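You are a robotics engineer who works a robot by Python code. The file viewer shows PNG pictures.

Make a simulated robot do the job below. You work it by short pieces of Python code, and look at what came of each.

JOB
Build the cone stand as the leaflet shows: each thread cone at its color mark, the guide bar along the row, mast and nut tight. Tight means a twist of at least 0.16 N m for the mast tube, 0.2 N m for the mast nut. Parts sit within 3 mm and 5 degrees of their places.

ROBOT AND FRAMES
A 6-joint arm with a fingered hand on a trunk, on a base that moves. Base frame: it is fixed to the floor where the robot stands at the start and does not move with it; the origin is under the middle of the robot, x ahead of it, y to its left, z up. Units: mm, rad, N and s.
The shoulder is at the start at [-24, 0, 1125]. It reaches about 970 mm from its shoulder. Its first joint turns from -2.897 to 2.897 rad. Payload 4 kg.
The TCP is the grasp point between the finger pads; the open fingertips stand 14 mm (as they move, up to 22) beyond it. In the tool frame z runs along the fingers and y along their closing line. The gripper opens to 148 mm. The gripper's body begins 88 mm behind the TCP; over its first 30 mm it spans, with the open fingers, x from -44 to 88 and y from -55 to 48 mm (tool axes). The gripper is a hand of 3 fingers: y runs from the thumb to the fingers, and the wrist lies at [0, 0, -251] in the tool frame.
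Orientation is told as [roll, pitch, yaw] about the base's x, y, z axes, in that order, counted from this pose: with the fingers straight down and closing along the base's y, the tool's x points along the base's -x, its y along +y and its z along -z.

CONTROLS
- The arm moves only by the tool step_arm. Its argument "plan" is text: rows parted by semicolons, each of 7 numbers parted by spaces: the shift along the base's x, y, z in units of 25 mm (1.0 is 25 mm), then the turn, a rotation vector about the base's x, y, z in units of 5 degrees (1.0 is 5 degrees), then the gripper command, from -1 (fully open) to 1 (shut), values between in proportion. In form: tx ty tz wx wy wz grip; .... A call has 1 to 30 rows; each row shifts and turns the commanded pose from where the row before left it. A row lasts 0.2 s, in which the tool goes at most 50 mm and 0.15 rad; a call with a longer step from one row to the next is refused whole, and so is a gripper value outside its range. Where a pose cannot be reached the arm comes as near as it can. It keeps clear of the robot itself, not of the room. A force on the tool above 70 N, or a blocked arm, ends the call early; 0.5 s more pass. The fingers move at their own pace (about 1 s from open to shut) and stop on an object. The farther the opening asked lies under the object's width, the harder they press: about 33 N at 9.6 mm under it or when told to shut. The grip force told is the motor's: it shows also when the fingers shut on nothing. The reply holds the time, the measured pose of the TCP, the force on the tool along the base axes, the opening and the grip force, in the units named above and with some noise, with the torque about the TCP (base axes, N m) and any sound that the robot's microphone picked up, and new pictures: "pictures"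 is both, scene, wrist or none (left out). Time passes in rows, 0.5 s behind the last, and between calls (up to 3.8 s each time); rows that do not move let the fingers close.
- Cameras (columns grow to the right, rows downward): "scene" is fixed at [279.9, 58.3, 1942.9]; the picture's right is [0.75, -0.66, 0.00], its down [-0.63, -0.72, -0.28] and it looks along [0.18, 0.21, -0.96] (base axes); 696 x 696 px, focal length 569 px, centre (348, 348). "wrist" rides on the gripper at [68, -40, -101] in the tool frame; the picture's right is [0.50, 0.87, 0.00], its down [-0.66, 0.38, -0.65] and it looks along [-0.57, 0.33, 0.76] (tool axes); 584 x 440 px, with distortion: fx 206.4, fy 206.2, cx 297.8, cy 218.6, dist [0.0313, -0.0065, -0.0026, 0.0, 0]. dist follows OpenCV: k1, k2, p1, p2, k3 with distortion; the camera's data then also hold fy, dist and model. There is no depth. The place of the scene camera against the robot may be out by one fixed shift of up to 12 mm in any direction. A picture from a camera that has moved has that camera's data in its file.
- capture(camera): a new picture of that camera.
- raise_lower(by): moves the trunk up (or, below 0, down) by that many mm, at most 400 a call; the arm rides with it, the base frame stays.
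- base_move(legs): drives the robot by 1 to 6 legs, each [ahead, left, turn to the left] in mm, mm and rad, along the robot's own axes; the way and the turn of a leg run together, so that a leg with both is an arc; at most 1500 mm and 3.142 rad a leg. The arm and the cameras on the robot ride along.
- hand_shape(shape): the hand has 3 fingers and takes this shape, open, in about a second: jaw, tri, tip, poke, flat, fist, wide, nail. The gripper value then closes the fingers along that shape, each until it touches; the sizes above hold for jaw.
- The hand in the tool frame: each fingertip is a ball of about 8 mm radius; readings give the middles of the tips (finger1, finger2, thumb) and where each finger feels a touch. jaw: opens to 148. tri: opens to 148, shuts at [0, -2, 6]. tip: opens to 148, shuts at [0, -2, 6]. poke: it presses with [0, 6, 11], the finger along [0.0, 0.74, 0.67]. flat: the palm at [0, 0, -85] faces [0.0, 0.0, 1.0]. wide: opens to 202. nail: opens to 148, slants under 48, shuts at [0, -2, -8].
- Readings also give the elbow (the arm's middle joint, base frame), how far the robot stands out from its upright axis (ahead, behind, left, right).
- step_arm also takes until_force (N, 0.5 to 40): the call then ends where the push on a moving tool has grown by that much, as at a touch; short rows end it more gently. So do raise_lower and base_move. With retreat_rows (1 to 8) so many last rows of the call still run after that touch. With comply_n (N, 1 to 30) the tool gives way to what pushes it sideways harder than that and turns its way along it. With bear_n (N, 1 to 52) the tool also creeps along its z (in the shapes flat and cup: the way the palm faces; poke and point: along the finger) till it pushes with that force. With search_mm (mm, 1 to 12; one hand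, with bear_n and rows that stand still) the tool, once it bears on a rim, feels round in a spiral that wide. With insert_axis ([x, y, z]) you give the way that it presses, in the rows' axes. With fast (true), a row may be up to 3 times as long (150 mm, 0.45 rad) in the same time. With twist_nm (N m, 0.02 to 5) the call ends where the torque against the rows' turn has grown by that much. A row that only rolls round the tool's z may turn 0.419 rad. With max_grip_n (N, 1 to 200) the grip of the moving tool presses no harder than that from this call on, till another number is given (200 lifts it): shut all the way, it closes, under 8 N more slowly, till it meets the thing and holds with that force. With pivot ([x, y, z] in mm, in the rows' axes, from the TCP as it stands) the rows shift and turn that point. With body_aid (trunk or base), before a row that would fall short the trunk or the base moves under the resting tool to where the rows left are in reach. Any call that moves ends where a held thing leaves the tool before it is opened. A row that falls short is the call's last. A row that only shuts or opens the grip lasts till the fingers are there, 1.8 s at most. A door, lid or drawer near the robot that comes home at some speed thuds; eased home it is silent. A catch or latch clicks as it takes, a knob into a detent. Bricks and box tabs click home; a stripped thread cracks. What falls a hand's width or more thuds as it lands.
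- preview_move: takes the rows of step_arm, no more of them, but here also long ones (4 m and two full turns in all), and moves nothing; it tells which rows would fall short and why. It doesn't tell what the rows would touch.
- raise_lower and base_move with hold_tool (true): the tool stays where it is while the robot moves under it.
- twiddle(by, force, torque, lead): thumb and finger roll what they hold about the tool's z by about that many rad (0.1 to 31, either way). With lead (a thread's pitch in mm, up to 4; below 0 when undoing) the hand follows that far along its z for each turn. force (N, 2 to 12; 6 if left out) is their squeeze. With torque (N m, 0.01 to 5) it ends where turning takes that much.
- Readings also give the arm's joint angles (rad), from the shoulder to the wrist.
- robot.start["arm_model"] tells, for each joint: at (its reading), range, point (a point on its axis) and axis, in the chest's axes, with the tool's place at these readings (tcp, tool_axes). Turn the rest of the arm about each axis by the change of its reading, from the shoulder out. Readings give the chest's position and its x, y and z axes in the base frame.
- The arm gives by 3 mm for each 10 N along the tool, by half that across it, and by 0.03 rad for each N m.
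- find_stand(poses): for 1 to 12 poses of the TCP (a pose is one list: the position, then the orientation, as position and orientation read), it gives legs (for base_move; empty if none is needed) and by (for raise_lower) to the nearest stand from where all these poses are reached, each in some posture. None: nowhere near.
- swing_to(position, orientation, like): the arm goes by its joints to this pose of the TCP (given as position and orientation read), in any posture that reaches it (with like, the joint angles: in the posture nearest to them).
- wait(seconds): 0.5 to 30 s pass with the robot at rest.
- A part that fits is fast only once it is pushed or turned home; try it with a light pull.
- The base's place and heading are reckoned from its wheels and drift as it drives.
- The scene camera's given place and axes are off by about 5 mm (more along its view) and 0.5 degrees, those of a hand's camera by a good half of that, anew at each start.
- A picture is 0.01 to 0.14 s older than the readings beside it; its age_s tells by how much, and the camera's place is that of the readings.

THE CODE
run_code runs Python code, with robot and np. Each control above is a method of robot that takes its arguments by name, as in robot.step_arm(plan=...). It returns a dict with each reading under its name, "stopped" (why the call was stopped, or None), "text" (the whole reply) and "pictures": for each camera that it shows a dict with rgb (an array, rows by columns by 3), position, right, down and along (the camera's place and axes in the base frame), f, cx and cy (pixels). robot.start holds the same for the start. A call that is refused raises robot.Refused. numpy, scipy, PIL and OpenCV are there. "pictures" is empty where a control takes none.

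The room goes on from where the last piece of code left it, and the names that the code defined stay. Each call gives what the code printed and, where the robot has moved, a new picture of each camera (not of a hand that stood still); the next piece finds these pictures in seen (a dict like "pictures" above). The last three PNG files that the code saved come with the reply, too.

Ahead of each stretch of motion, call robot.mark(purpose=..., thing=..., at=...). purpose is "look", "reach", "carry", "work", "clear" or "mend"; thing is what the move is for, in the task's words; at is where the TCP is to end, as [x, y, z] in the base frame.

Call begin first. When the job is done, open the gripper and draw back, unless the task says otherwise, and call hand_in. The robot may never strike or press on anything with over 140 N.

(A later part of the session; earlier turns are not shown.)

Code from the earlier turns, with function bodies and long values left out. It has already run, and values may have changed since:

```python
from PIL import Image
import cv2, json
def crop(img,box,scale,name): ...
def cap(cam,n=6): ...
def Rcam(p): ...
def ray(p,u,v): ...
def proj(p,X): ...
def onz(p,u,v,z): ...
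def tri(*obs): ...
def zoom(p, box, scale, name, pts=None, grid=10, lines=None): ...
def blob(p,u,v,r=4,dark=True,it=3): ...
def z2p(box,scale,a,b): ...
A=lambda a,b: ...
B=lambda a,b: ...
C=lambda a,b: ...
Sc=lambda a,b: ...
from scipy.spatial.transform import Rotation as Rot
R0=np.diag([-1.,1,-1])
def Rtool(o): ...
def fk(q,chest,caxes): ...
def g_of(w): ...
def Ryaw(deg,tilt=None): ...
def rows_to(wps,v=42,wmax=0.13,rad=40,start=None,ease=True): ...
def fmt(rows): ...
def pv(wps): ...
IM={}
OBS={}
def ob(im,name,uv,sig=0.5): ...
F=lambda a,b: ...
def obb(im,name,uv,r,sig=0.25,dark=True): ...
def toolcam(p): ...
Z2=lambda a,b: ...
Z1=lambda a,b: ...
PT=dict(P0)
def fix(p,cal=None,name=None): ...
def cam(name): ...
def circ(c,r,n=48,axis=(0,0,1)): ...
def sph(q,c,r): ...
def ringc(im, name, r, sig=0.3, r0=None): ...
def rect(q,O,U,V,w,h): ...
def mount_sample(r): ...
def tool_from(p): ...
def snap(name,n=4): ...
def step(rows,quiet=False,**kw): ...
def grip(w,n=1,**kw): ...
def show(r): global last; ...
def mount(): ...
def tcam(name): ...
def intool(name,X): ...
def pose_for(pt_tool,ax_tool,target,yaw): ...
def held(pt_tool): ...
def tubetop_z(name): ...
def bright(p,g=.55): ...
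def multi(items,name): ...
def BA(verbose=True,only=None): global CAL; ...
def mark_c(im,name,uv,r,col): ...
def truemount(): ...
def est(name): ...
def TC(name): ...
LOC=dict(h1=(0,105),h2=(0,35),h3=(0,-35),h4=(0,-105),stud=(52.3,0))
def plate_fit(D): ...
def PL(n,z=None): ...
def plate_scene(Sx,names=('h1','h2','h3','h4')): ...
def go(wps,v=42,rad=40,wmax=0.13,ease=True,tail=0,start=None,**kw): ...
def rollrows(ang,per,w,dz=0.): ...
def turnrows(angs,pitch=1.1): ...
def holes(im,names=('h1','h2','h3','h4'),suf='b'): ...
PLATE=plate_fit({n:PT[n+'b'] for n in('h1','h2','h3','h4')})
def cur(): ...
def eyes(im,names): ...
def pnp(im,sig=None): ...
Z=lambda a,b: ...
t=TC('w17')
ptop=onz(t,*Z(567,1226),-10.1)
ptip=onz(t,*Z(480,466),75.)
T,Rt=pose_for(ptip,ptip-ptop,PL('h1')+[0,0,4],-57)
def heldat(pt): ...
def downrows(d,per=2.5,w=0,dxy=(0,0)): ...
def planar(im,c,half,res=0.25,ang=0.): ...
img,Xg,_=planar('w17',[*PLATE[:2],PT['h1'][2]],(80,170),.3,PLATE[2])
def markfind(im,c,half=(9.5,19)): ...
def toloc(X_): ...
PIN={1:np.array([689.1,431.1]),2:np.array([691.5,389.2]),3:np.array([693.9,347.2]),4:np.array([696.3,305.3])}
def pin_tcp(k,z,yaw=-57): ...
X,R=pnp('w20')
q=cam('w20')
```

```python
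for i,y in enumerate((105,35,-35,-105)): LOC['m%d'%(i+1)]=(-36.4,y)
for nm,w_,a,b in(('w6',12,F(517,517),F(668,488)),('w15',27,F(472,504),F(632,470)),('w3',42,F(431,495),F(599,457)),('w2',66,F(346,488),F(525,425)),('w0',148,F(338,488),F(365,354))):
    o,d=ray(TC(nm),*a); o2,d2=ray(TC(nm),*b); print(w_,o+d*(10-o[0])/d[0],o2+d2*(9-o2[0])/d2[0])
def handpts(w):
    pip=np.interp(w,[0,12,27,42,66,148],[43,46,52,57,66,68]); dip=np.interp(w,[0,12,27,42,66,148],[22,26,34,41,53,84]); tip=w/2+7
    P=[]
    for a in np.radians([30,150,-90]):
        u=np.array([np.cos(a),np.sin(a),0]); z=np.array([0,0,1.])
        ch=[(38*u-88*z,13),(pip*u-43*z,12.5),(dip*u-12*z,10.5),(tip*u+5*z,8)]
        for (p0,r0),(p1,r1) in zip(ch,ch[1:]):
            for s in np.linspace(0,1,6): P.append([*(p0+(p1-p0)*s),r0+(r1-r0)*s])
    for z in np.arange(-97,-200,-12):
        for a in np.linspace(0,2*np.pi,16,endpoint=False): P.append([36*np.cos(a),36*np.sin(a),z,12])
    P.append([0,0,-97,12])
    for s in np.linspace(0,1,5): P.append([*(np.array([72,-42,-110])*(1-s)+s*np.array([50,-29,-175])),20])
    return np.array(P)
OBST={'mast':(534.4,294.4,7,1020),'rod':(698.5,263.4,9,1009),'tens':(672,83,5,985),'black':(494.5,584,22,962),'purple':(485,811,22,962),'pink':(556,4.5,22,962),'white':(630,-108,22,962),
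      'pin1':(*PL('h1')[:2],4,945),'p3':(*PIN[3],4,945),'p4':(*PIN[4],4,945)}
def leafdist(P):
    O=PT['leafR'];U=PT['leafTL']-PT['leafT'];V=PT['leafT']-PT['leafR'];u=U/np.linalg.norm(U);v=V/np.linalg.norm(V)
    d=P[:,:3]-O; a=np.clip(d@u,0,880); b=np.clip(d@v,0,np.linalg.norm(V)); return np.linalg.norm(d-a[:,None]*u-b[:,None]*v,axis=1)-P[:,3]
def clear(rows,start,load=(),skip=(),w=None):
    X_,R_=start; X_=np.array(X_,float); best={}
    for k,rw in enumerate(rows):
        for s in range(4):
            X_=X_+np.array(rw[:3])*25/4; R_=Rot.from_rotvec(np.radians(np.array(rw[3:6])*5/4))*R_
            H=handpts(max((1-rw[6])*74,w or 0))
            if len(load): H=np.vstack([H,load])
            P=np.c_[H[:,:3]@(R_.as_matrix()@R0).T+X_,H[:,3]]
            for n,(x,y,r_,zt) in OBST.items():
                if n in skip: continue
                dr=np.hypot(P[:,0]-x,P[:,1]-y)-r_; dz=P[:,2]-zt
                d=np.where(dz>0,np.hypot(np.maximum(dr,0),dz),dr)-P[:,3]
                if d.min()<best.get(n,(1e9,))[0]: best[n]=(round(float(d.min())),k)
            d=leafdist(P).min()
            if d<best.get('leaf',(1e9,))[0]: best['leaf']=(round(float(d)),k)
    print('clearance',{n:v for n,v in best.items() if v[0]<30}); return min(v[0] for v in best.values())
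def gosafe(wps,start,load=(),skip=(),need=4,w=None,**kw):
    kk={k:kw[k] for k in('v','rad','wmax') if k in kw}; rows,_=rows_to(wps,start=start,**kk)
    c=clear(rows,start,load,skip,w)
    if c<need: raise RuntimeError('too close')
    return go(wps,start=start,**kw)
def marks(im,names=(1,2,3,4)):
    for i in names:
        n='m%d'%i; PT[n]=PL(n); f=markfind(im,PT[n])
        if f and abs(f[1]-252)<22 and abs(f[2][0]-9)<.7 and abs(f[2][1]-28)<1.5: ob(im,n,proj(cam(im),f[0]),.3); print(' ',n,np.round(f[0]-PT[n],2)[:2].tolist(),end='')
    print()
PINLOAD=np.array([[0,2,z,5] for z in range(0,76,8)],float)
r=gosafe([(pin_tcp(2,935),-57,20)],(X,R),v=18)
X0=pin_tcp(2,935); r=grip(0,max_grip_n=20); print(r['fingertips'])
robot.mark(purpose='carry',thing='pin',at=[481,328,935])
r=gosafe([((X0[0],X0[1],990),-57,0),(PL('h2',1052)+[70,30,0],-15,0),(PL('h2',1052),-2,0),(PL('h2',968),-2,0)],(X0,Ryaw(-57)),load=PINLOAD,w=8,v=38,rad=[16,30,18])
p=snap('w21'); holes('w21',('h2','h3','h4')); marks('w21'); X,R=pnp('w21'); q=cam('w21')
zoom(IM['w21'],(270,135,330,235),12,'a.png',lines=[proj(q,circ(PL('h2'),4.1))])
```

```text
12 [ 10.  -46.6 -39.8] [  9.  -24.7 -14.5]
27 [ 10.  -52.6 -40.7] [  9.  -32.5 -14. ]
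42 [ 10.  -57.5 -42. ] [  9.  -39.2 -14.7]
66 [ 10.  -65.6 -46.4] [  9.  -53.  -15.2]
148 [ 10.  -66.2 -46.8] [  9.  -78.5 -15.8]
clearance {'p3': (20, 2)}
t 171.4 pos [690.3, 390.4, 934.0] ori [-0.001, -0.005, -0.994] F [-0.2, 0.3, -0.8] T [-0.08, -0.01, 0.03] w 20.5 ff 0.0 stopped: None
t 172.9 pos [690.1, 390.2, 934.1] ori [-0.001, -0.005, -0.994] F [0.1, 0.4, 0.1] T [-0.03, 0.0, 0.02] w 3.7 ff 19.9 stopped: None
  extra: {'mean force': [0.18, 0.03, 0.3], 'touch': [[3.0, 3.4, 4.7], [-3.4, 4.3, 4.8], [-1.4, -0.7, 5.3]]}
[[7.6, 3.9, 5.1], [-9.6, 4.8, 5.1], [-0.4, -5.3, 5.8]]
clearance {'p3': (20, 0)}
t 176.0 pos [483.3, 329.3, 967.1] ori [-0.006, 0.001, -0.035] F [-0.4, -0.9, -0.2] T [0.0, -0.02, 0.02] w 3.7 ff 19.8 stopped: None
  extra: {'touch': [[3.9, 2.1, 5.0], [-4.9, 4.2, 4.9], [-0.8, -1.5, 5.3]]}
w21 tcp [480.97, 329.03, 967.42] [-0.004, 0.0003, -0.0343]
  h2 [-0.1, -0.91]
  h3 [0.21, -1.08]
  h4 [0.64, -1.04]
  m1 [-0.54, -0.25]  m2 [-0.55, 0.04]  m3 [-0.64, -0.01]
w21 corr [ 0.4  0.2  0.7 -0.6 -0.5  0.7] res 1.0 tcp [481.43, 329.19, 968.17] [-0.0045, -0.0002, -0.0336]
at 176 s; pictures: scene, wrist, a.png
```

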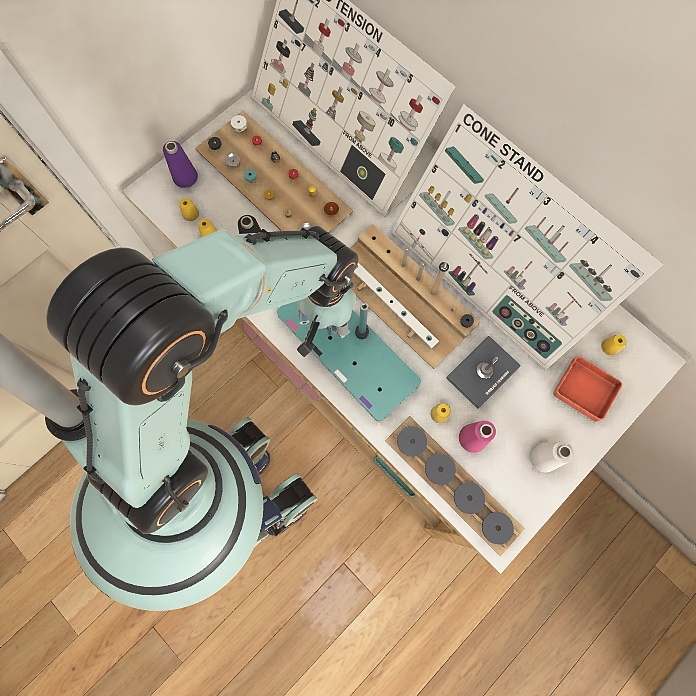

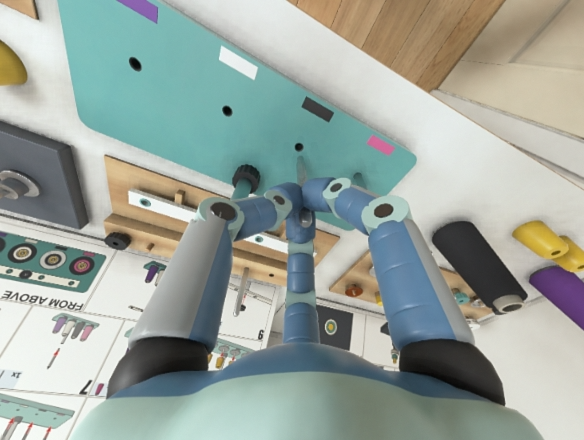

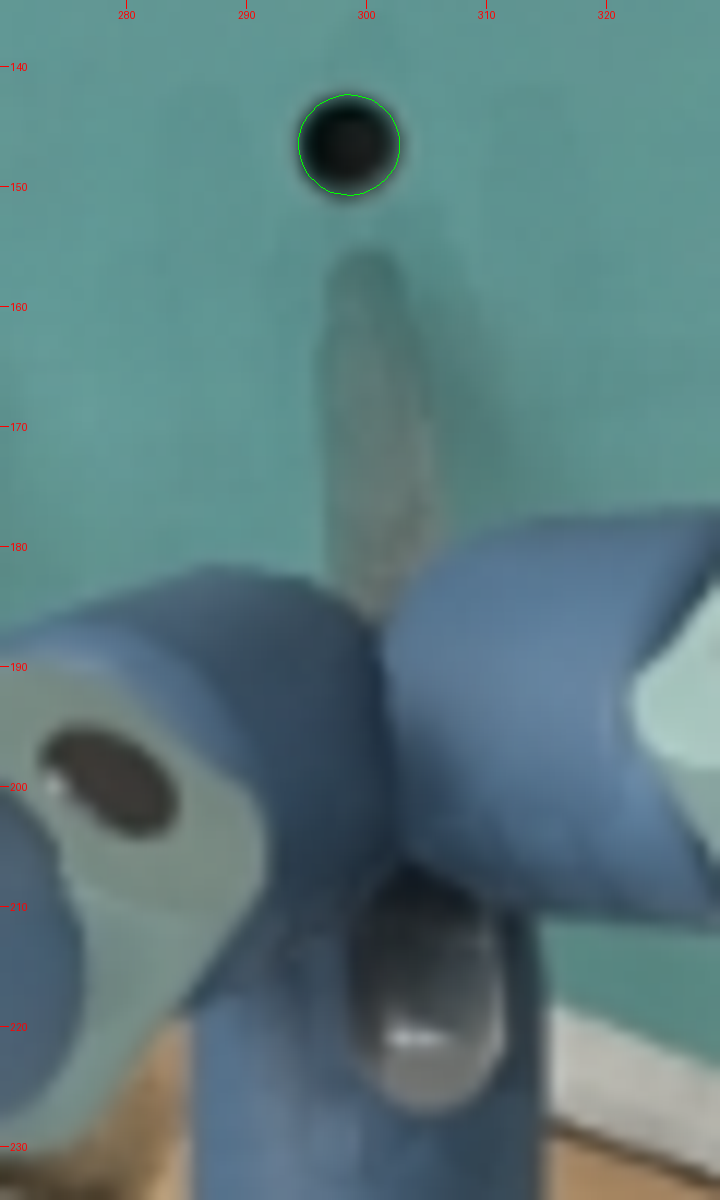

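```python
ZP=lambda a,b:z2p((270,135),12,a,b)
NIM=[21]
def look(hs=(),ms=(1,2,3,4),es=()):
    global X,R,q,cim
    NIM[0]+=1; cim='w%d'%NIM[0]; snap(cim)
    if hs: holes(cim,hs)
    if ms: marks(cim,ms)
    if es: eyes(cim,es)
    if any(k[0]==cim for k in OBS): X,R=pnp(cim)
    else: X,R=est(cim)
    q=cam(cim); return cim
def insert_pin(h,yaw,tipend,topc,hs,ms=(1,2,3,4),zt=-10.):
    global ptip,ptop
    t=TC('w21'); ptip=onz(t,*(ZP(*tipend)+[0,3.2]),zt+85.1); ptop=onz(t,*ZP(*topc),zt); print('tip',ptip,'top',ptop)
    T,Rt=pose_for(ptip,ptip-ptop,PL(h)+[0,0,4],yaw)
    gosafe([(T,Rt,0)],(X,R),w=8,v=12,wmax=.03)
    look(hs,ms); e=heldat(ptip)-PL(h); print('tip err',e,'top err',heldat(ptop)-PL(h))
    it=[(IM[cim],(270,135,330,235),10,[proj(q,circ(PL(h),4.1)),proj(t,circ(ptip,3)),proj(t,circ(ptop,2.5))])]
    if np.linalg.norm(e[:2])<1.6:
        robot.mark(purpose='work',thing='pin',at=[float(v) for v in np.round(T-[0,0,16])])
        r=step(downrows(24,dxy=-e[:2]),until_force=12)
        look(hs,ms); print('tip err',heldat(ptip)-PL(h),'top err',heldat(ptop)-PL(h))
        it.append((IM[cim],(270,135,330,235),10,[proj(q,circ(PL(h),4.1)),proj(t,circ(ptop,2.5))]))
    multi(it,'a.png')
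insert_pin('h2',-2,(366,248),(428,1075),('h3','h4'))
```

```text
tip [-0.7  1.2 75.1] top [ -1.9   4.7 -10. ]
clearance {'mast': (20, 3)}
t 177.2 pos [480.8, 324.1, 947.4] ori [0.04, -0.016, -0.035] F [0.3, 0.7, -0.2] T [-0.04, -0.03, -0.02] w 3.6 ff 19.6 stopped: None
  extra: {'touch': [[3.2, 4.4, 4.3], [-5.1, 3.5, 5.2], [-1.0, -0.5, 5.2]]}
w22 tcp [480.54, 323.65, 950.15] [0.0408, -0.0181, -0.0344]
  h3 [-0.67, 1.59]
  h4 [-0.58, 1.92]
  m1 [1.2, 1.45]  m2 [1.22, 0.79]  m3 [1.23, -0.05]
w22 corr [-0.8 -0.1 -1.4 -0.8  0.2  0.1] res 1.1 tcp [479.68, 323.48, 948.7] [0.04, -0.0179, -0.0343]
tip err [ 0.6 -0.5  3.4] top err [ 0.3 -0.3 88.6]
t 179.7 pos [481.0, 325.4, 930.8] ori [0.04, -0.018, -0.035] F [0.6, -0.3, 2.8] T [-0.01, 0.0, 0.01] w 3.7 ff 19.7 stopped: stopped in row 10: the force on the tool changed by as much as was asked; the commanded pose now lies on the row's line, as far along as the tool got
  extra: {'touch': [[3.4, 3.3, 4.8], [-4.7, 4.0, 5.1], [-1.0, -1.3, 5.2]], 'heard': 'snap', 'stopped in row 10': "the force on the tool changed by as much as was asked; the commanded pose now lies on the row's line, as far along as the tool got"}
w23 tcp [478.74, 324.26, 933.06] [0.0403, -0.0158, -0.035]
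  h3 [0.23, -1.64]
  h4 [0.37, -2.02]
  m1 [-0.93, 0.26]  m2 [-0.95, 0.26]  m3 [-1.06, 0.02]
w23 corr [ 1.   0.1  0.1 -1.1 -0.6  0.8] res 1.0 tcp [479.73, 324.27, 933.16] [0.0391, -0.0165, -0.0342]
tip err [  0.5   0.3 -12.1] top err [ 0.3  0.5 73.1]
at 180 s; pictures: scene, wrist, a.png
```

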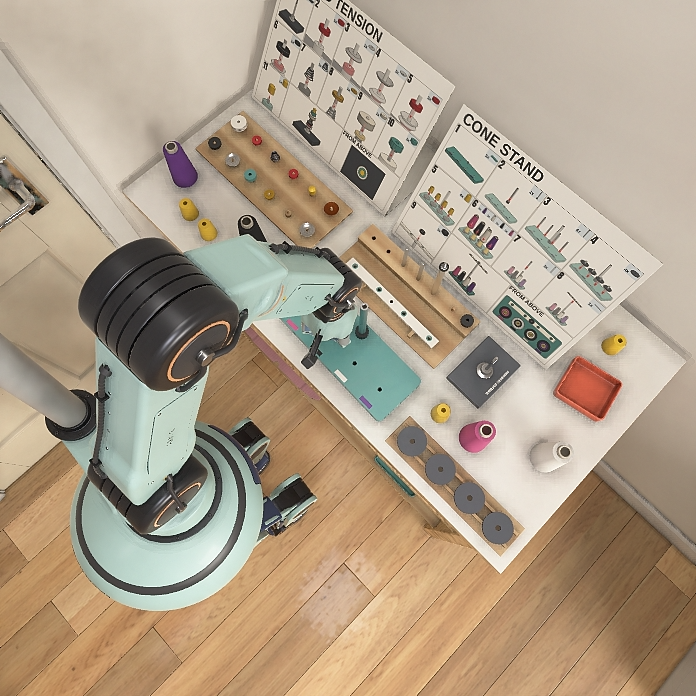

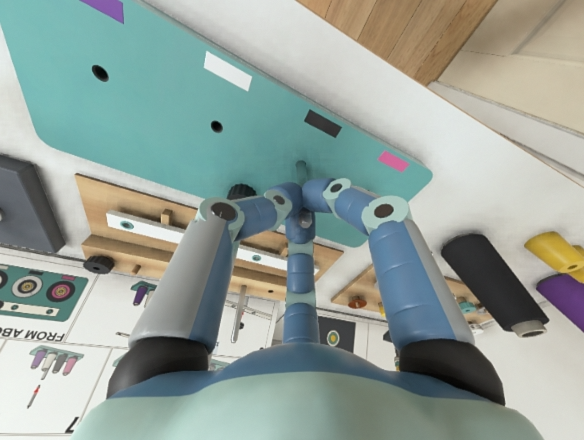

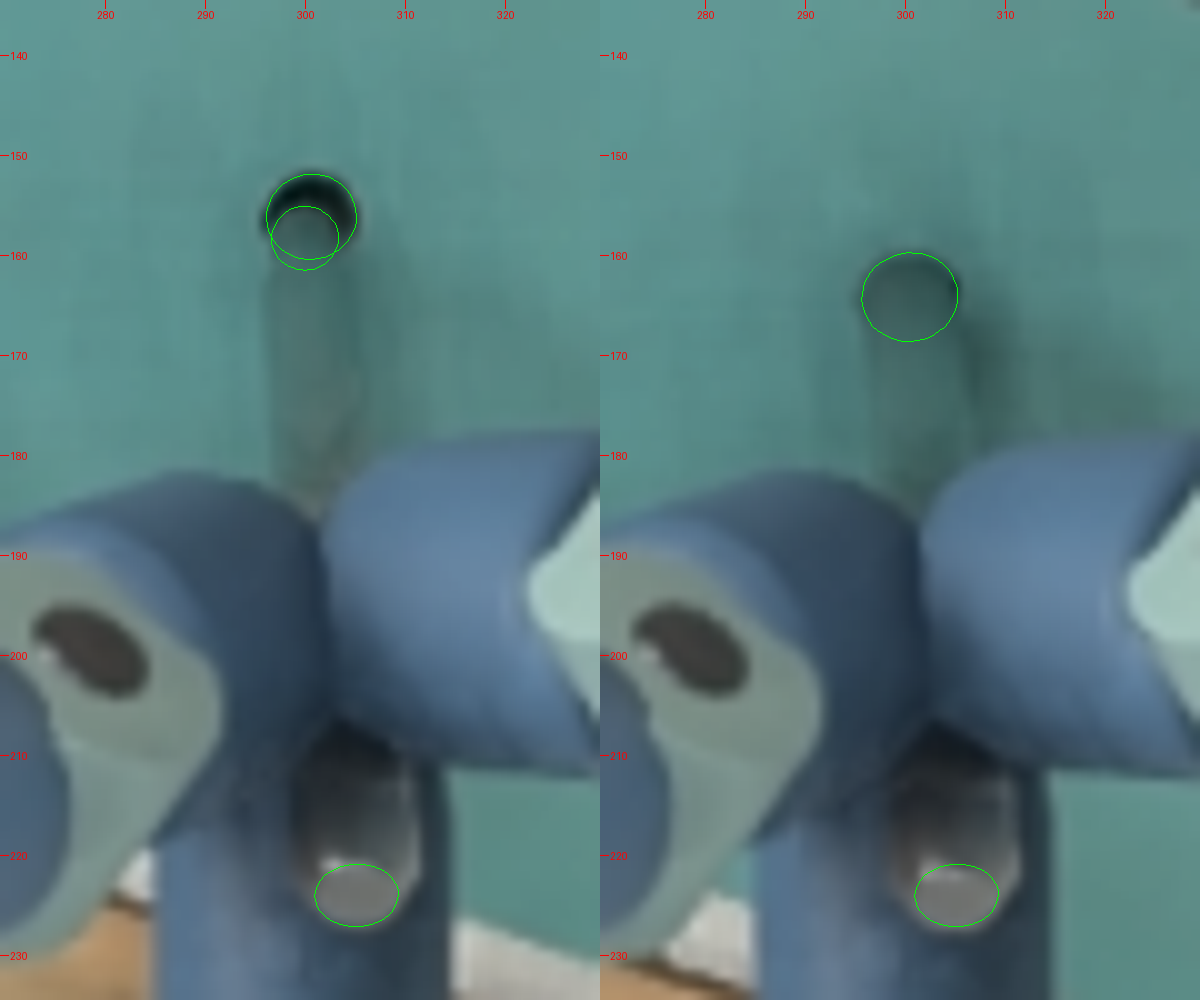

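```python
OBST['pin2']=(*PL('h2')[:2],4,945); del OBST['p3']
robot.mark(purpose='clear',thing='pin',at=[480,324,1045])
r=grip(22)
robot.mark(purpose='reach',thing='pin',at=[692,346,935])
r=gosafe([((X[0]-3,X[1]+4,1052),-2,24),(pin_tcp(3,1045),-57,24),(pin_tcp(3,965),-57,24)],(X,R),skip=('pin2',),rad=[22,35])
look(ms=(),es=('e1','e2','e3','e4','bc'))
zoom(IM[cim],(270,130,330,210),12,'b.png',lines=[proj(q,circ([*PIN[3],945],2.5)),proj(q,circ([*PIN[3],869.5],4))])
```

```text
t 180.9 pos [481.5, 324.2, 931.4] ori [0.04, -0.016, -0.035] F [-0.2, 0.0, 0.3] T [0.0, -0.01, 0.0] w 21.6 ff 0.0 stopped: None
  extra: {'mean force': [0.05, -0.04, 1.19]}
clearance {'mast': (12, 0), 'p4': (26, 13)}
t 184.2 pos [693.5, 345.5, 962.8] ori [0.008, 0.0, -0.993] F [-0.2, 0.1, 0.3] T [0.0, 0.02, -0.01] w 23.4 ff 0.1 stopped: None
w24 tcp [691.96, 344.48, 964.06] [0.0077, -0.0007, -0.9924]
Traceback (most recent call last):
  File "code47", line 6, in <module>
    look(ms=(),es=('e1','e2','e3','e4','bc'))
    ~~~~^^^^^^^^^^^^^^^^^^^^^^^^^^^^^^^^^^^^^
  File "code46", line 8, in look
    if es: eyes(cim,es)
           ~~~~^^^^^^^^
  File "code37", line 5, in eyes
    b=ringc(im,n,r_); print(' ',n,np.round(b-uv,2).tolist(),end='')
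  File "code13", line 8, in ringc
    bg=np.median(P[(d>r-.7)&(d<r+.7)]); w=np.clip((bg-P-12)/45,0,1)*(d<=r); u,v=(w*xs).sum()/w.sum(),(w*ys).sum()/w.sum()
                 ~^^^^^^^^^^^^^^^^^^^
IndexError: boolean index did not match indexed array along axis 0; size of axis is 0 but size of corresponding boolean axis is 33
at 184 s; pictures: scene, wrist
```

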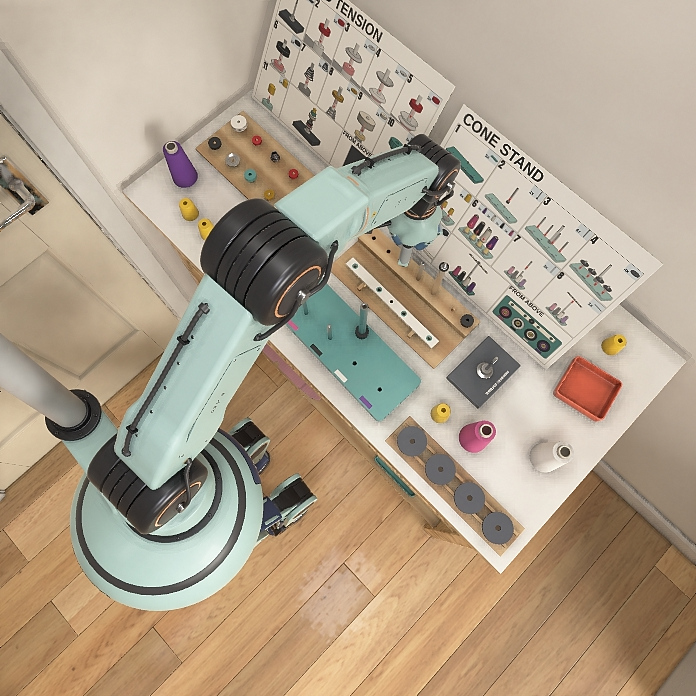

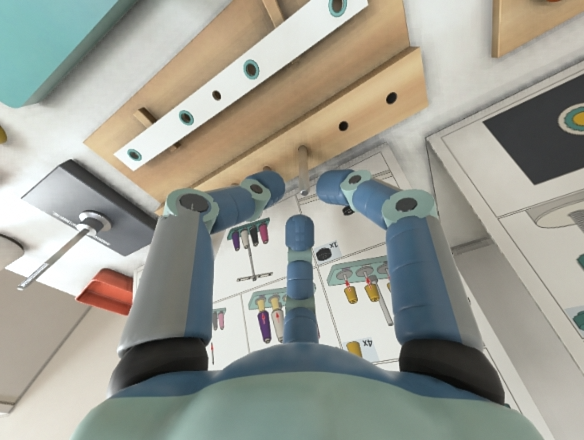

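```python
def eyes(im,names):
    q=cam(im)
    for n in names:
        uv=proj(q,PT[n]); c=proj(q,circ(PT[n],5.5 if n!='bc' else 3.3)); r_=np.linalg.norm(c-uv,axis=1).max()+1.8; m=r_+6
        if m<uv[0]<584-m and m<uv[1]<440-m:
            b=ringc(im,n,r_)
            if np.isfinite(b).all() and np.linalg.norm(b-uv)<4.5: print(' ',n,np.round(b-uv,2).tolist(),end='')
            else: del OBS[(im,n)]
    print()
eyes(cim,('e1','e2','e3','e4','bc')); X,R=pnp(cim); q=cam(cim)
zoom(IM[cim],(270,130,330,210),12,'b.png',lines=[proj(q,circ([*PIN[3],945],2.5)),proj(q,circ([*PIN[3],869.5],4))])
```

```text
e2 [0.16, 0.13]  e3 [0.44, 0.18]  e4 [0.51, -0.07]  bc [0.17, 0.31]
w24 corr [-0.2  0.1  0.4 -0.2  0.1 -0.3] res 0.5 tcp [691.78, 344.52, 964.45] [0.0075, -0.0009, -0.9927]
at 184 s; pictures: b.png
```

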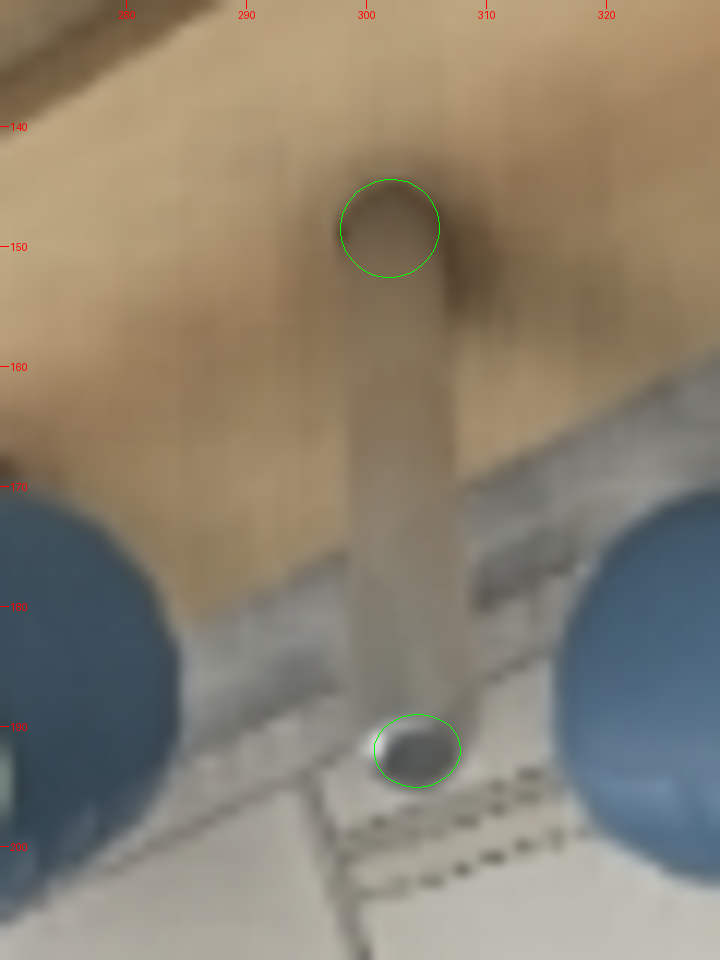

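```python
X0=pin_tcp(3,935)
r=gosafe([(X0,-57,20)],(X,R),v=18)
r=grip(0,max_grip_n=20); print(r['fingertips'])
robot.mark(purpose='carry',thing='pin',at=[485,188,935])
r=gosafe([((X0[0],X0[1],1045),-57,0),(PL('h4',1045),-57,0),(PL('h4',968),-57,0)],(X0,Ryaw(-57)),load=PINLOAD,w=8,v=38,rad=[45,35])
look(('h3','h4'))
zoom(IM[cim],(270,135,330,235),12,'a.png',lines=[proj(q,circ(PL('h4'),4.1))])
```

```text
clearance {'p4': (20, 2)}
t 185.4 pos [692.1, 346.1, 934.4] ori [-0.004, -0.003, -0.993] F [-0.2, 0.7, 0.2] T [0.02, 0.01, 0.03] w 20.7 ff 0.1 stopped: None
t 186.8 pos [692.2, 346.1, 934.5] ori [-0.002, -0.003, -0.993] F [0.2, 0.1, -0.1] T [-0.01, 0.01, 0.0] w 4.3 ff 20.2 stopped: None
  extra: {'mean force': [-0.01, 0.01, 0.04], 'touch': [[3.4, 2.8, 5.9], [-3.8, 3.2, 4.8], [-0.3, -2.1, 5.1]]}
[[8.0, 4.0, 5.1], [-7.7, 4.0, 5.1], [-0.7, -6.7, 4.5]]
clearance {'p4': (20, 0)}
t 189.8 pos [486.7, 190.6, 965.4] ori [-0.002, -0.001, -0.993] F [-0.5, 0.2, -0.7] T [-0.02, -0.01, 0.04] w 4.4 ff 19.7 stopped: None
  extra: {'touch': [[4.5, 2.9, 5.4], [-3.6, 3.2, 4.7], [0.1, -1.6, 5.0]]}
w25 tcp [484.75, 189.2, 967.89] [-0.0034, -0.0018, -0.9935]
  h3 [0.01, 0.47]
  h4 [-0.06, 0.34]
  m3 [0.29, -0.04]  m4 [0.31, -0.24]
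w25 corr [-0.2  0.1 -0.3  0.   0.1  0.1] res 0.2 tcp [484.53, 189.33, 967.59] [-0.0034, -0.0018, -0.9934]
at 190 s; pictures: scene, wrist, a.png
```

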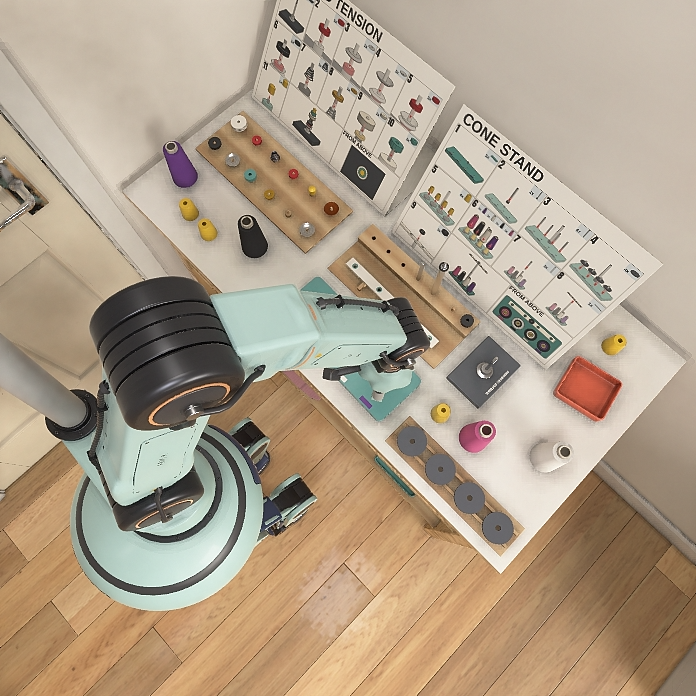

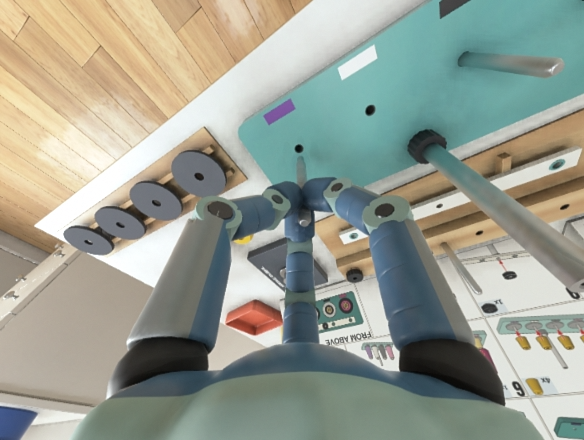

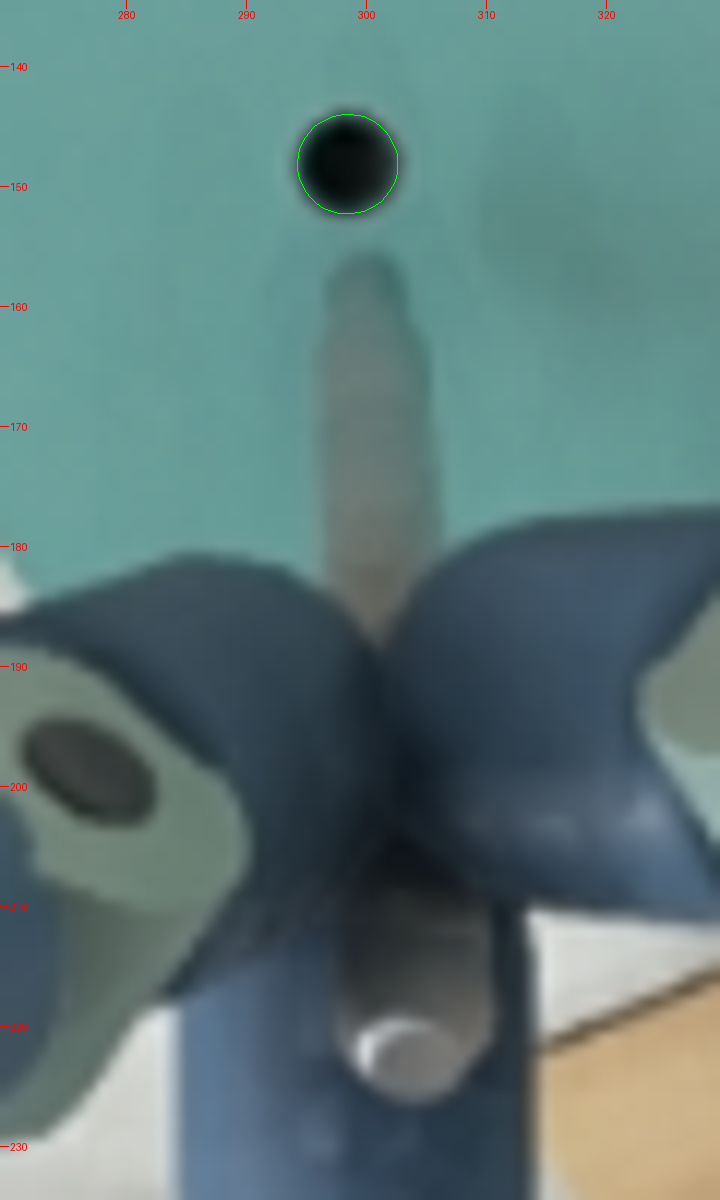

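```python
insert_pin('h4',-57,(366,251),(416,1064),('h3',))
```

```text
tip [-0.8  1.3 75.1] top [ -1.5   3.8 -10. ]
clearance {}
t 190.9 pos [481.6, 188.3, 948.8] ori [0.022, -0.002, -1.002] F [0.8, -0.1, -0.1] T [0.01, 0.0, 0.01] w 4.2 ff 20.1 stopped: None
  extra: {'touch': [[3.7, 3.4, 4.9], [-4.1, 3.1, 4.7], [-0.1, -2.0, 4.2]]}
w26 tcp [481.71, 187.12, 949.4] [0.025, -0.0027, -1.0013]
  h3 [0.71, 1.04]
  m3 [1.04, 0.34]  m4 [0.98, 0.33]
w26 corr [-0.9 -0.3 -0.1 -0.2  0.4  0.1] res 0.2 tcp [480.76, 186.83, 949.3] [0.0246, -0.0026, -1.0012]
tip err [-0.8 -0.4  4. ] top err [-0.3 -0.6 89.1]
t 193.5 pos [483.3, 187.8, 931.5] ori [0.03, -0.005, -1.002] F [-0.3, -0.6, 1.6] T [0.0, -0.03, -0.01] w 4.8 ff 19.7 stopped: stopped in row 10: the force on the tool changed by as much as was asked; the commanded pose now lies on the row's line, as far along as the tool got
  extra: {'touch': [[2.9, 4.0, 4.9], [-4.2, 3.8, 5.0], [0.6, -1.3, 3.9]], 'heard': 'snap', 'stopped in row 10': "the force on the tool changed by as much as was asked; the commanded pose now lies on the row's line, as far along as the tool got"}
w27 tcp [482.56, 187.85, 932.19] [0.0294, -0.0056, -1.0036]
  h3 [0.89, -0.24]
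  m3 [0.29, 0.63]  m4 [0.17, 0.87]
w27 corr [-0.3 -0.7  0.4 -0.3  0.1  0.2] res 0.4 tcp [482.24, 187.16, 932.61] [0.0292, -0.0059, -1.0034]
tip err [  1.1  -0.1 -12.7] top err [ 1.2 -0.3 72.4]
at 193 s; pictures: scene, wrist, a.png
```

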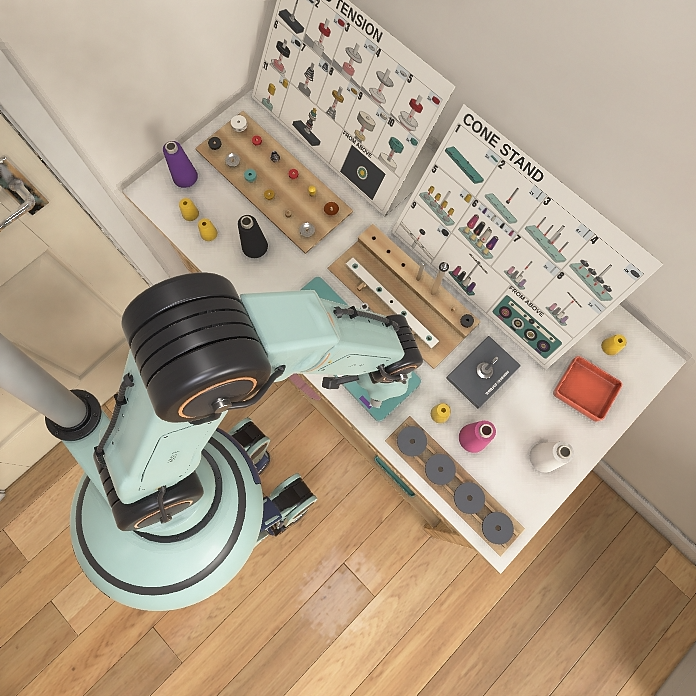

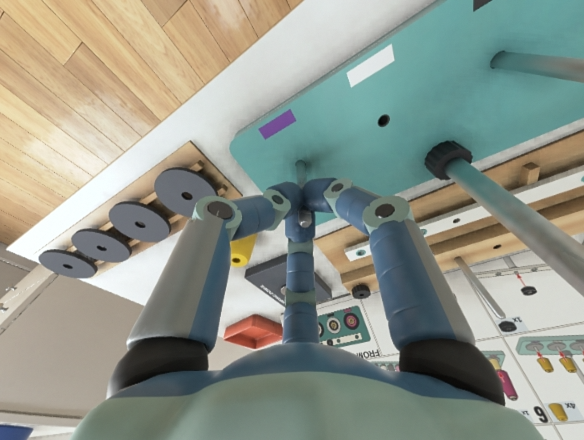

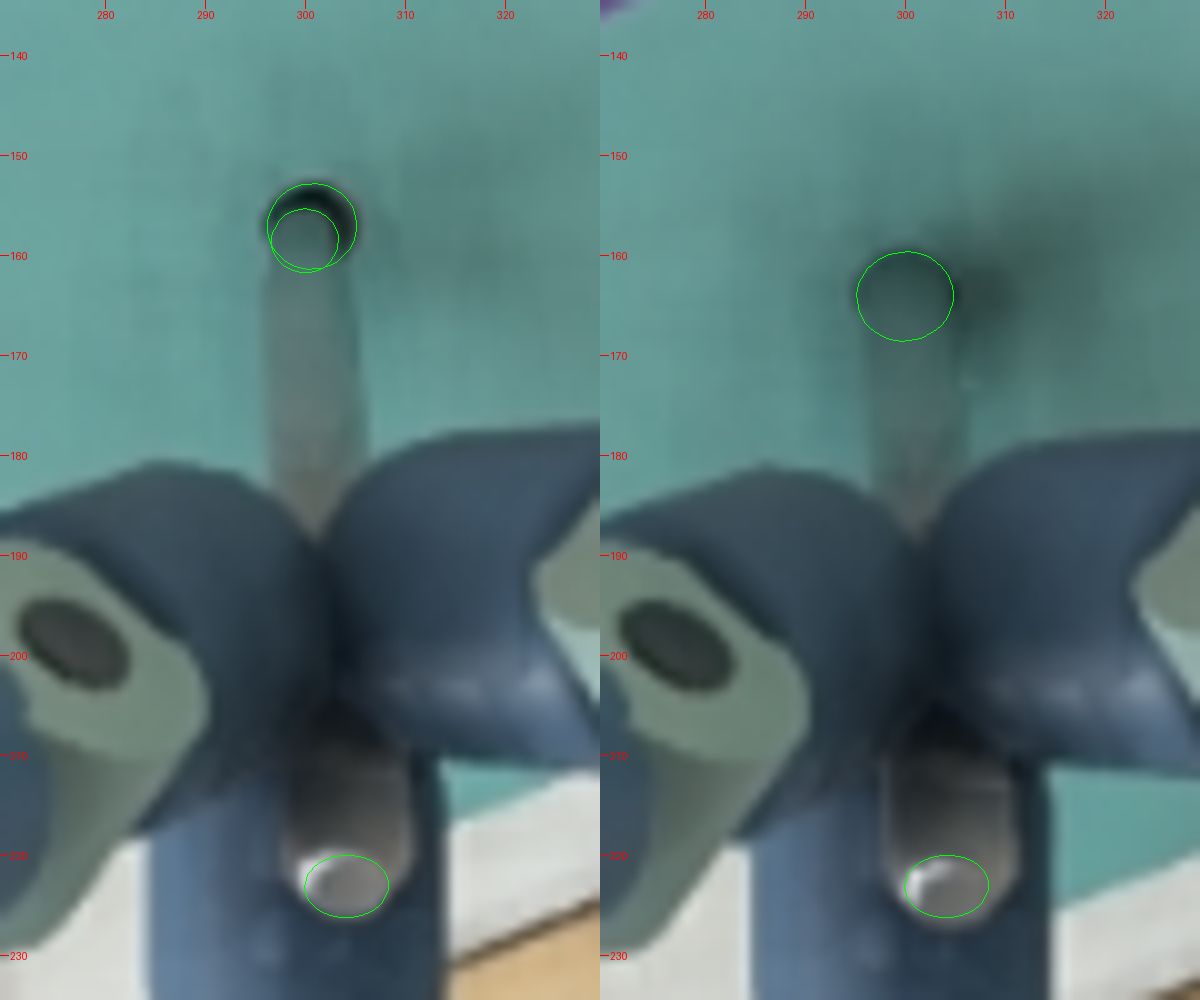

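```python
OBST['pin4']=(*PL('h4')[:2],4,945); del OBST['p4']; OBST['rod']=(698.5,263.4,9,1011)
robot.mark(purpose='clear',thing='pin',at=[482,187,1045])
r=grip(22)
robot.mark(purpose='reach',thing='pin',at=[694,303,935])
r=gosafe([((X[0],X[1],1048),-57,24),(pin_tcp(4,1048),-57,24),(pin_tcp(4,965),-57,24)],(X,R),skip=('pin4',),rad=[45,18])
look(ms=(),es=('e2','e3','e4','bc'))
zoom(IM[cim],(270,130,330,210),12,'b.png',lines=[proj(q,circ([*PIN[4],945],2.5)),proj(q,circ([*PIN[4],869.5],4))])
zoom(IM[cim],(0,0,584,440),2.5,'a.png',grid=20,pts=[proj(q,PT['rodtop'])])
```

```text
t 194.7 pos [482.7, 189.8, 930.6] ori [0.029, -0.005, -1.002] F [-0.2, -0.8, -0.3] T [0.0, 0.01, 0.02] w 22.5 ff 0.2 stopped: None
  extra: {'mean force': [0.07, -0.28, 1.45]}
clearance {'rod': (15, 9)}
t 197.5 pos [695.2, 303.4, 963.5] ori [0.004, 0.0, -0.993] F [-0.7, 0.2, -0.2] T [0.0, -0.01, 0.01] w 23.8 ff 0.0 stopped: None
w28 tcp [693.76, 303.94, 965.4] [0.0036, -0.0008, -0.994]
  e2 [0.46, -0.47]  e3 [0.17, -0.61]  e4 [-0.03, -0.66]  bc [0.39, -0.34]
w28 corr [ 0.1 -0.3  0.1 -0.2 -0.   1.1] res 0.6 tcp [693.9, 303.67, 965.47] [0.0035, -0.0009, -0.9929]
at 198 s; pictures: scene, wrist, b.png, a.png
```

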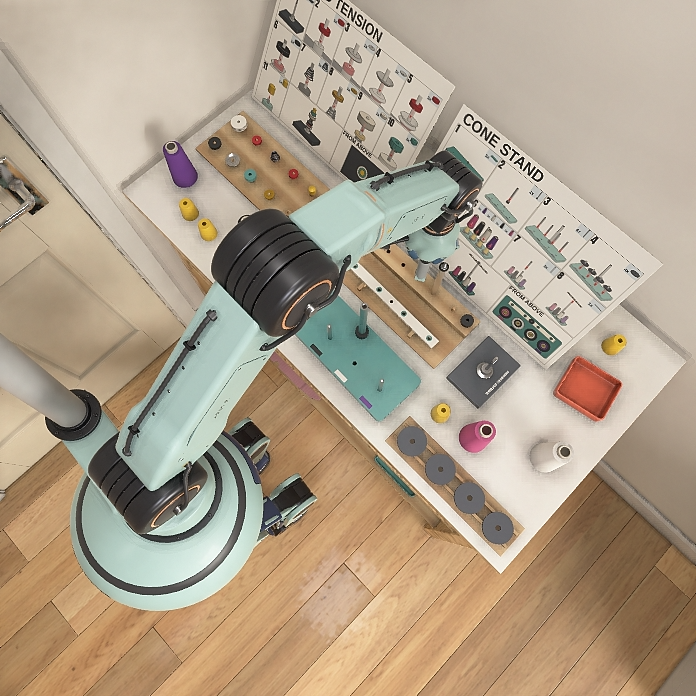

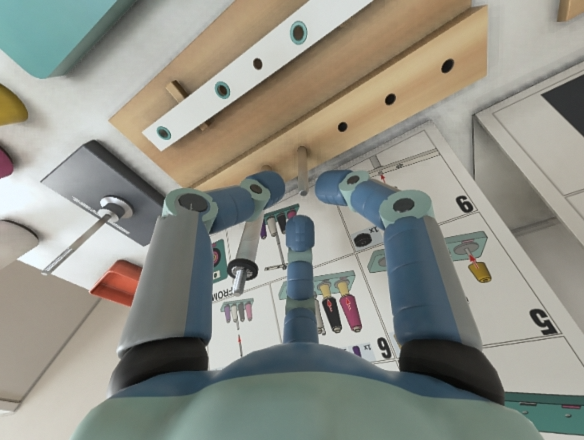

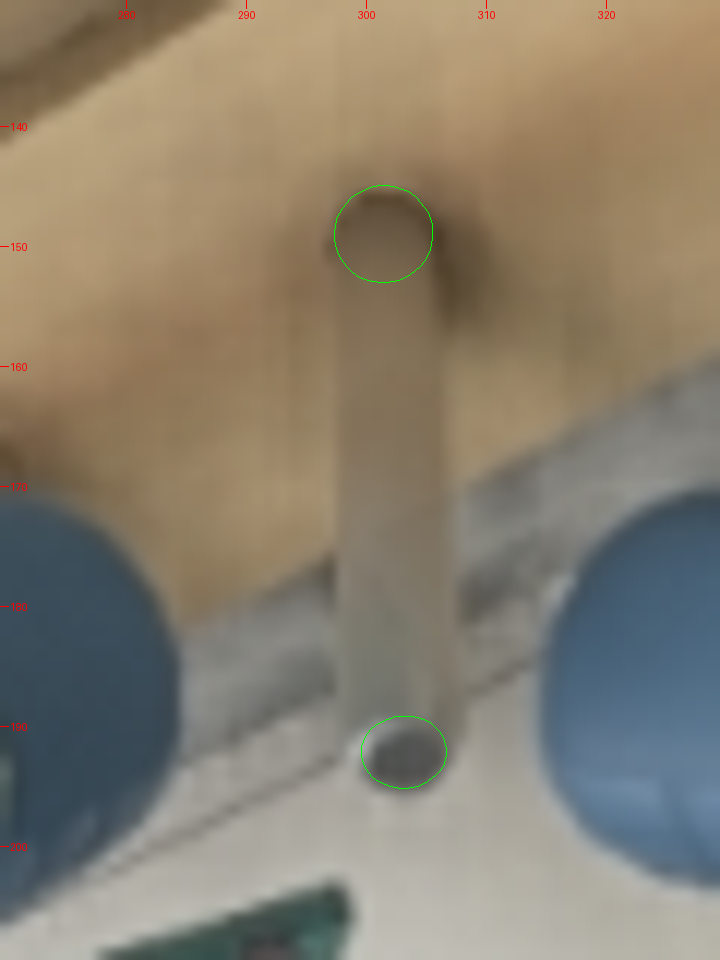

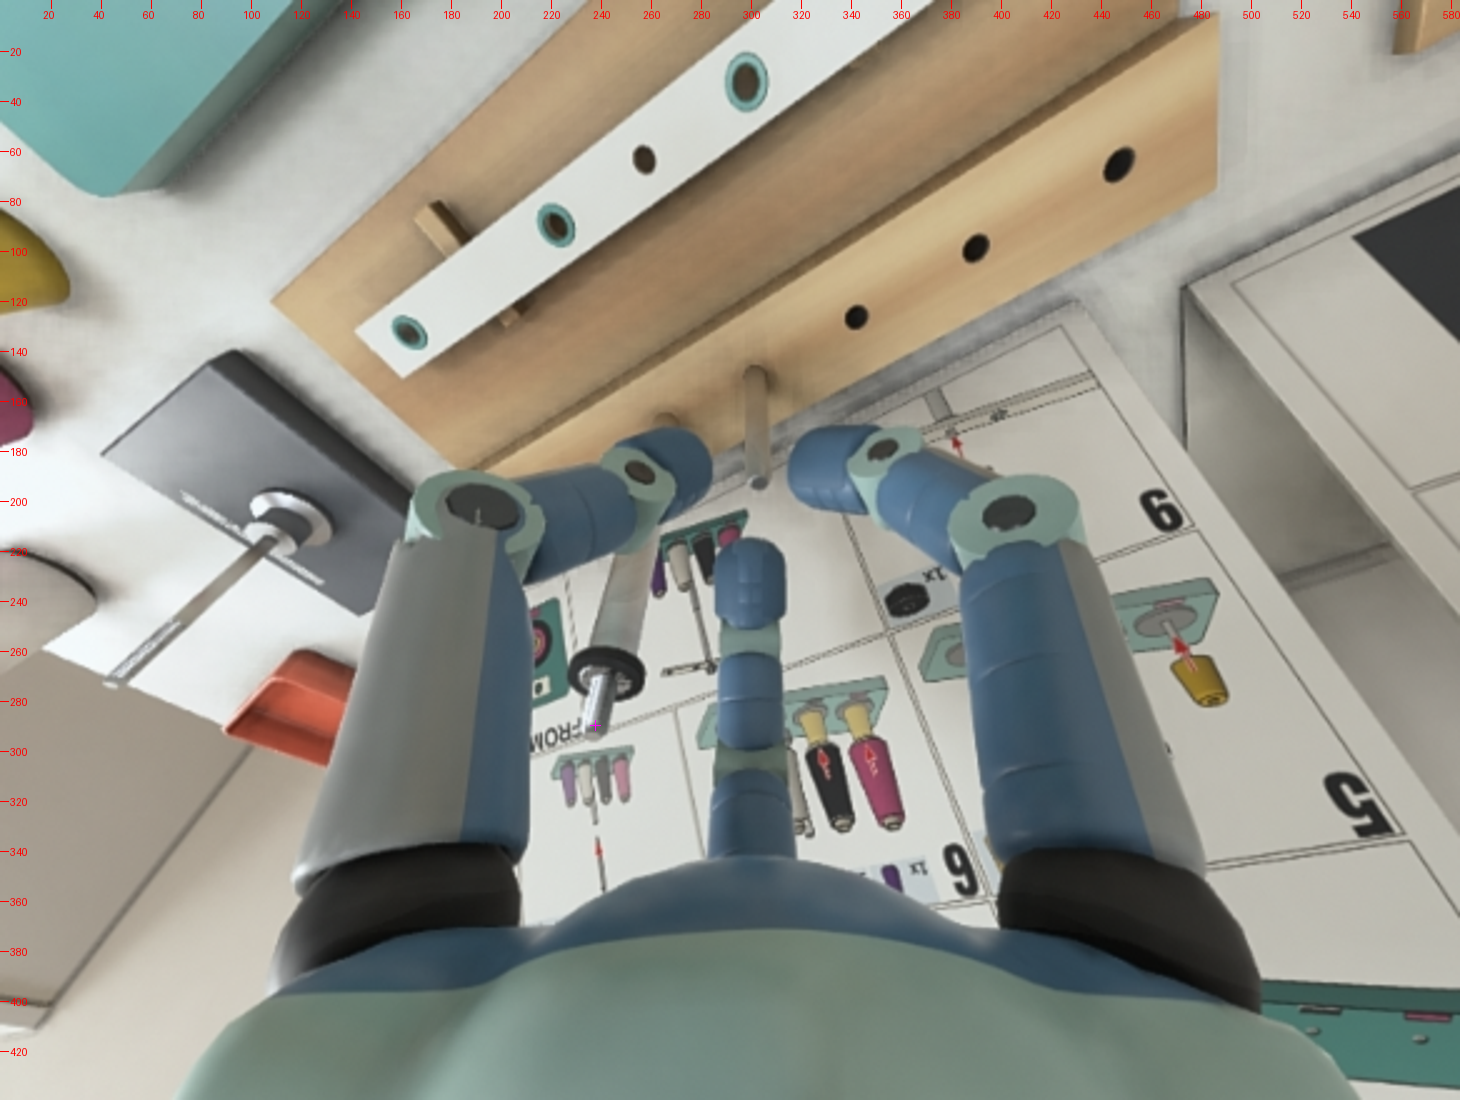

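```python
for n,uv,r_ in(('r1',F(1119,164),10),('r2',F(976,248),8.5),('r3',F(856,317),7.5)): obb(cim,n,uv,r_,.3); PT[n]=onz(q,*OBS[(cim,n)][0],869.8); print(PT[n])
ob(cim,'rodtop',F(593,733),.8)
X0=pin_tcp(4,935.5)
r=gosafe([(X0,-57,20)],(X,R),v=18)
r=grip(0,max_grip_n=20); print(r['fingertips'])
robot.mark(purpose='carry',thing='pin',at=[483,258,935])
r=gosafe([((X0[0],X0[1],1050),-57,0),((565,255,1050),-55,0),(PL('h3',1050),-55,0),(PL('h3',968),-55,0)],(X0,Ryaw(-57)),load=PINLOAD,w=8,v=38,rad=[20,40,20])
look(('h3',))
zoom(IM[cim],(270,135,330,235),12,'a.png',lines=[proj(q,circ(PL('h3'),4.1))])
```

```text
[689.8 431.6 869.8]
[692.1 389.3 869.8]
[694.5 347.1 869.8]
clearance {'rod': (10, 3)}
t 198.8 pos [696.2, 304.1, 932.7] ori [0.006, 0.0, -0.993] F [0.1, 0.2, 0.2] T [-0.03, -0.01, 0.0] w 19.8 ff 0.1 stopped: None
t 200.1 pos [696.4, 304.3, 932.6] ori [0.006, 0.0, -0.993] F [-1.0, 0.4, -1.5] T [0.03, -0.01, 0.02] w 6.0 ff 20.1 stopped: None
  extra: {'mean force': [0.25, -0.12, 0.03], 'touch': [[3.8, 2.0, 5.1], [-2.7, 1.7, 4.9], [0.4, -3.4, 5.2]]}
[[7.9, 3.8, 5.1], [-6.7, 3.5, 5.4], [0.6, -8.8, 5.6]]
clearance {'mast': (24, 8), 'rod': (13, 0)}
t 203.2 pos [484.6, 259.7, 966.5] ori [0.001, 0.004, -0.959] F [-0.1, 0.1, -0.1] T [0.02, 0.02, 0.02] w 6.1 ff 19.7 stopped: None
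  extra: {'touch': [[2.8, 2.1, 4.8], [-4.5, 2.1, 4.8], [0.4, -3.7, 5.4]]}
w29 tcp [482.52, 258.95, 967.01] [0.0011, 0.0034, -0.9587]
  h3 [0.85, -0.86]
  m2 [-0.27, 1.41]  m3 [-0.34, 1.11]  m4 [-0.28, 1.46]
w29 corr [ 0.3 -1.1 -0.  -0.7 -0.1 -0. ] res 0.7 tcp [482.83, 257.77, 967.02] [0.0008, 0.0027, -0.9588]
at 203 s; pictures: scene, wrist, a.png
```

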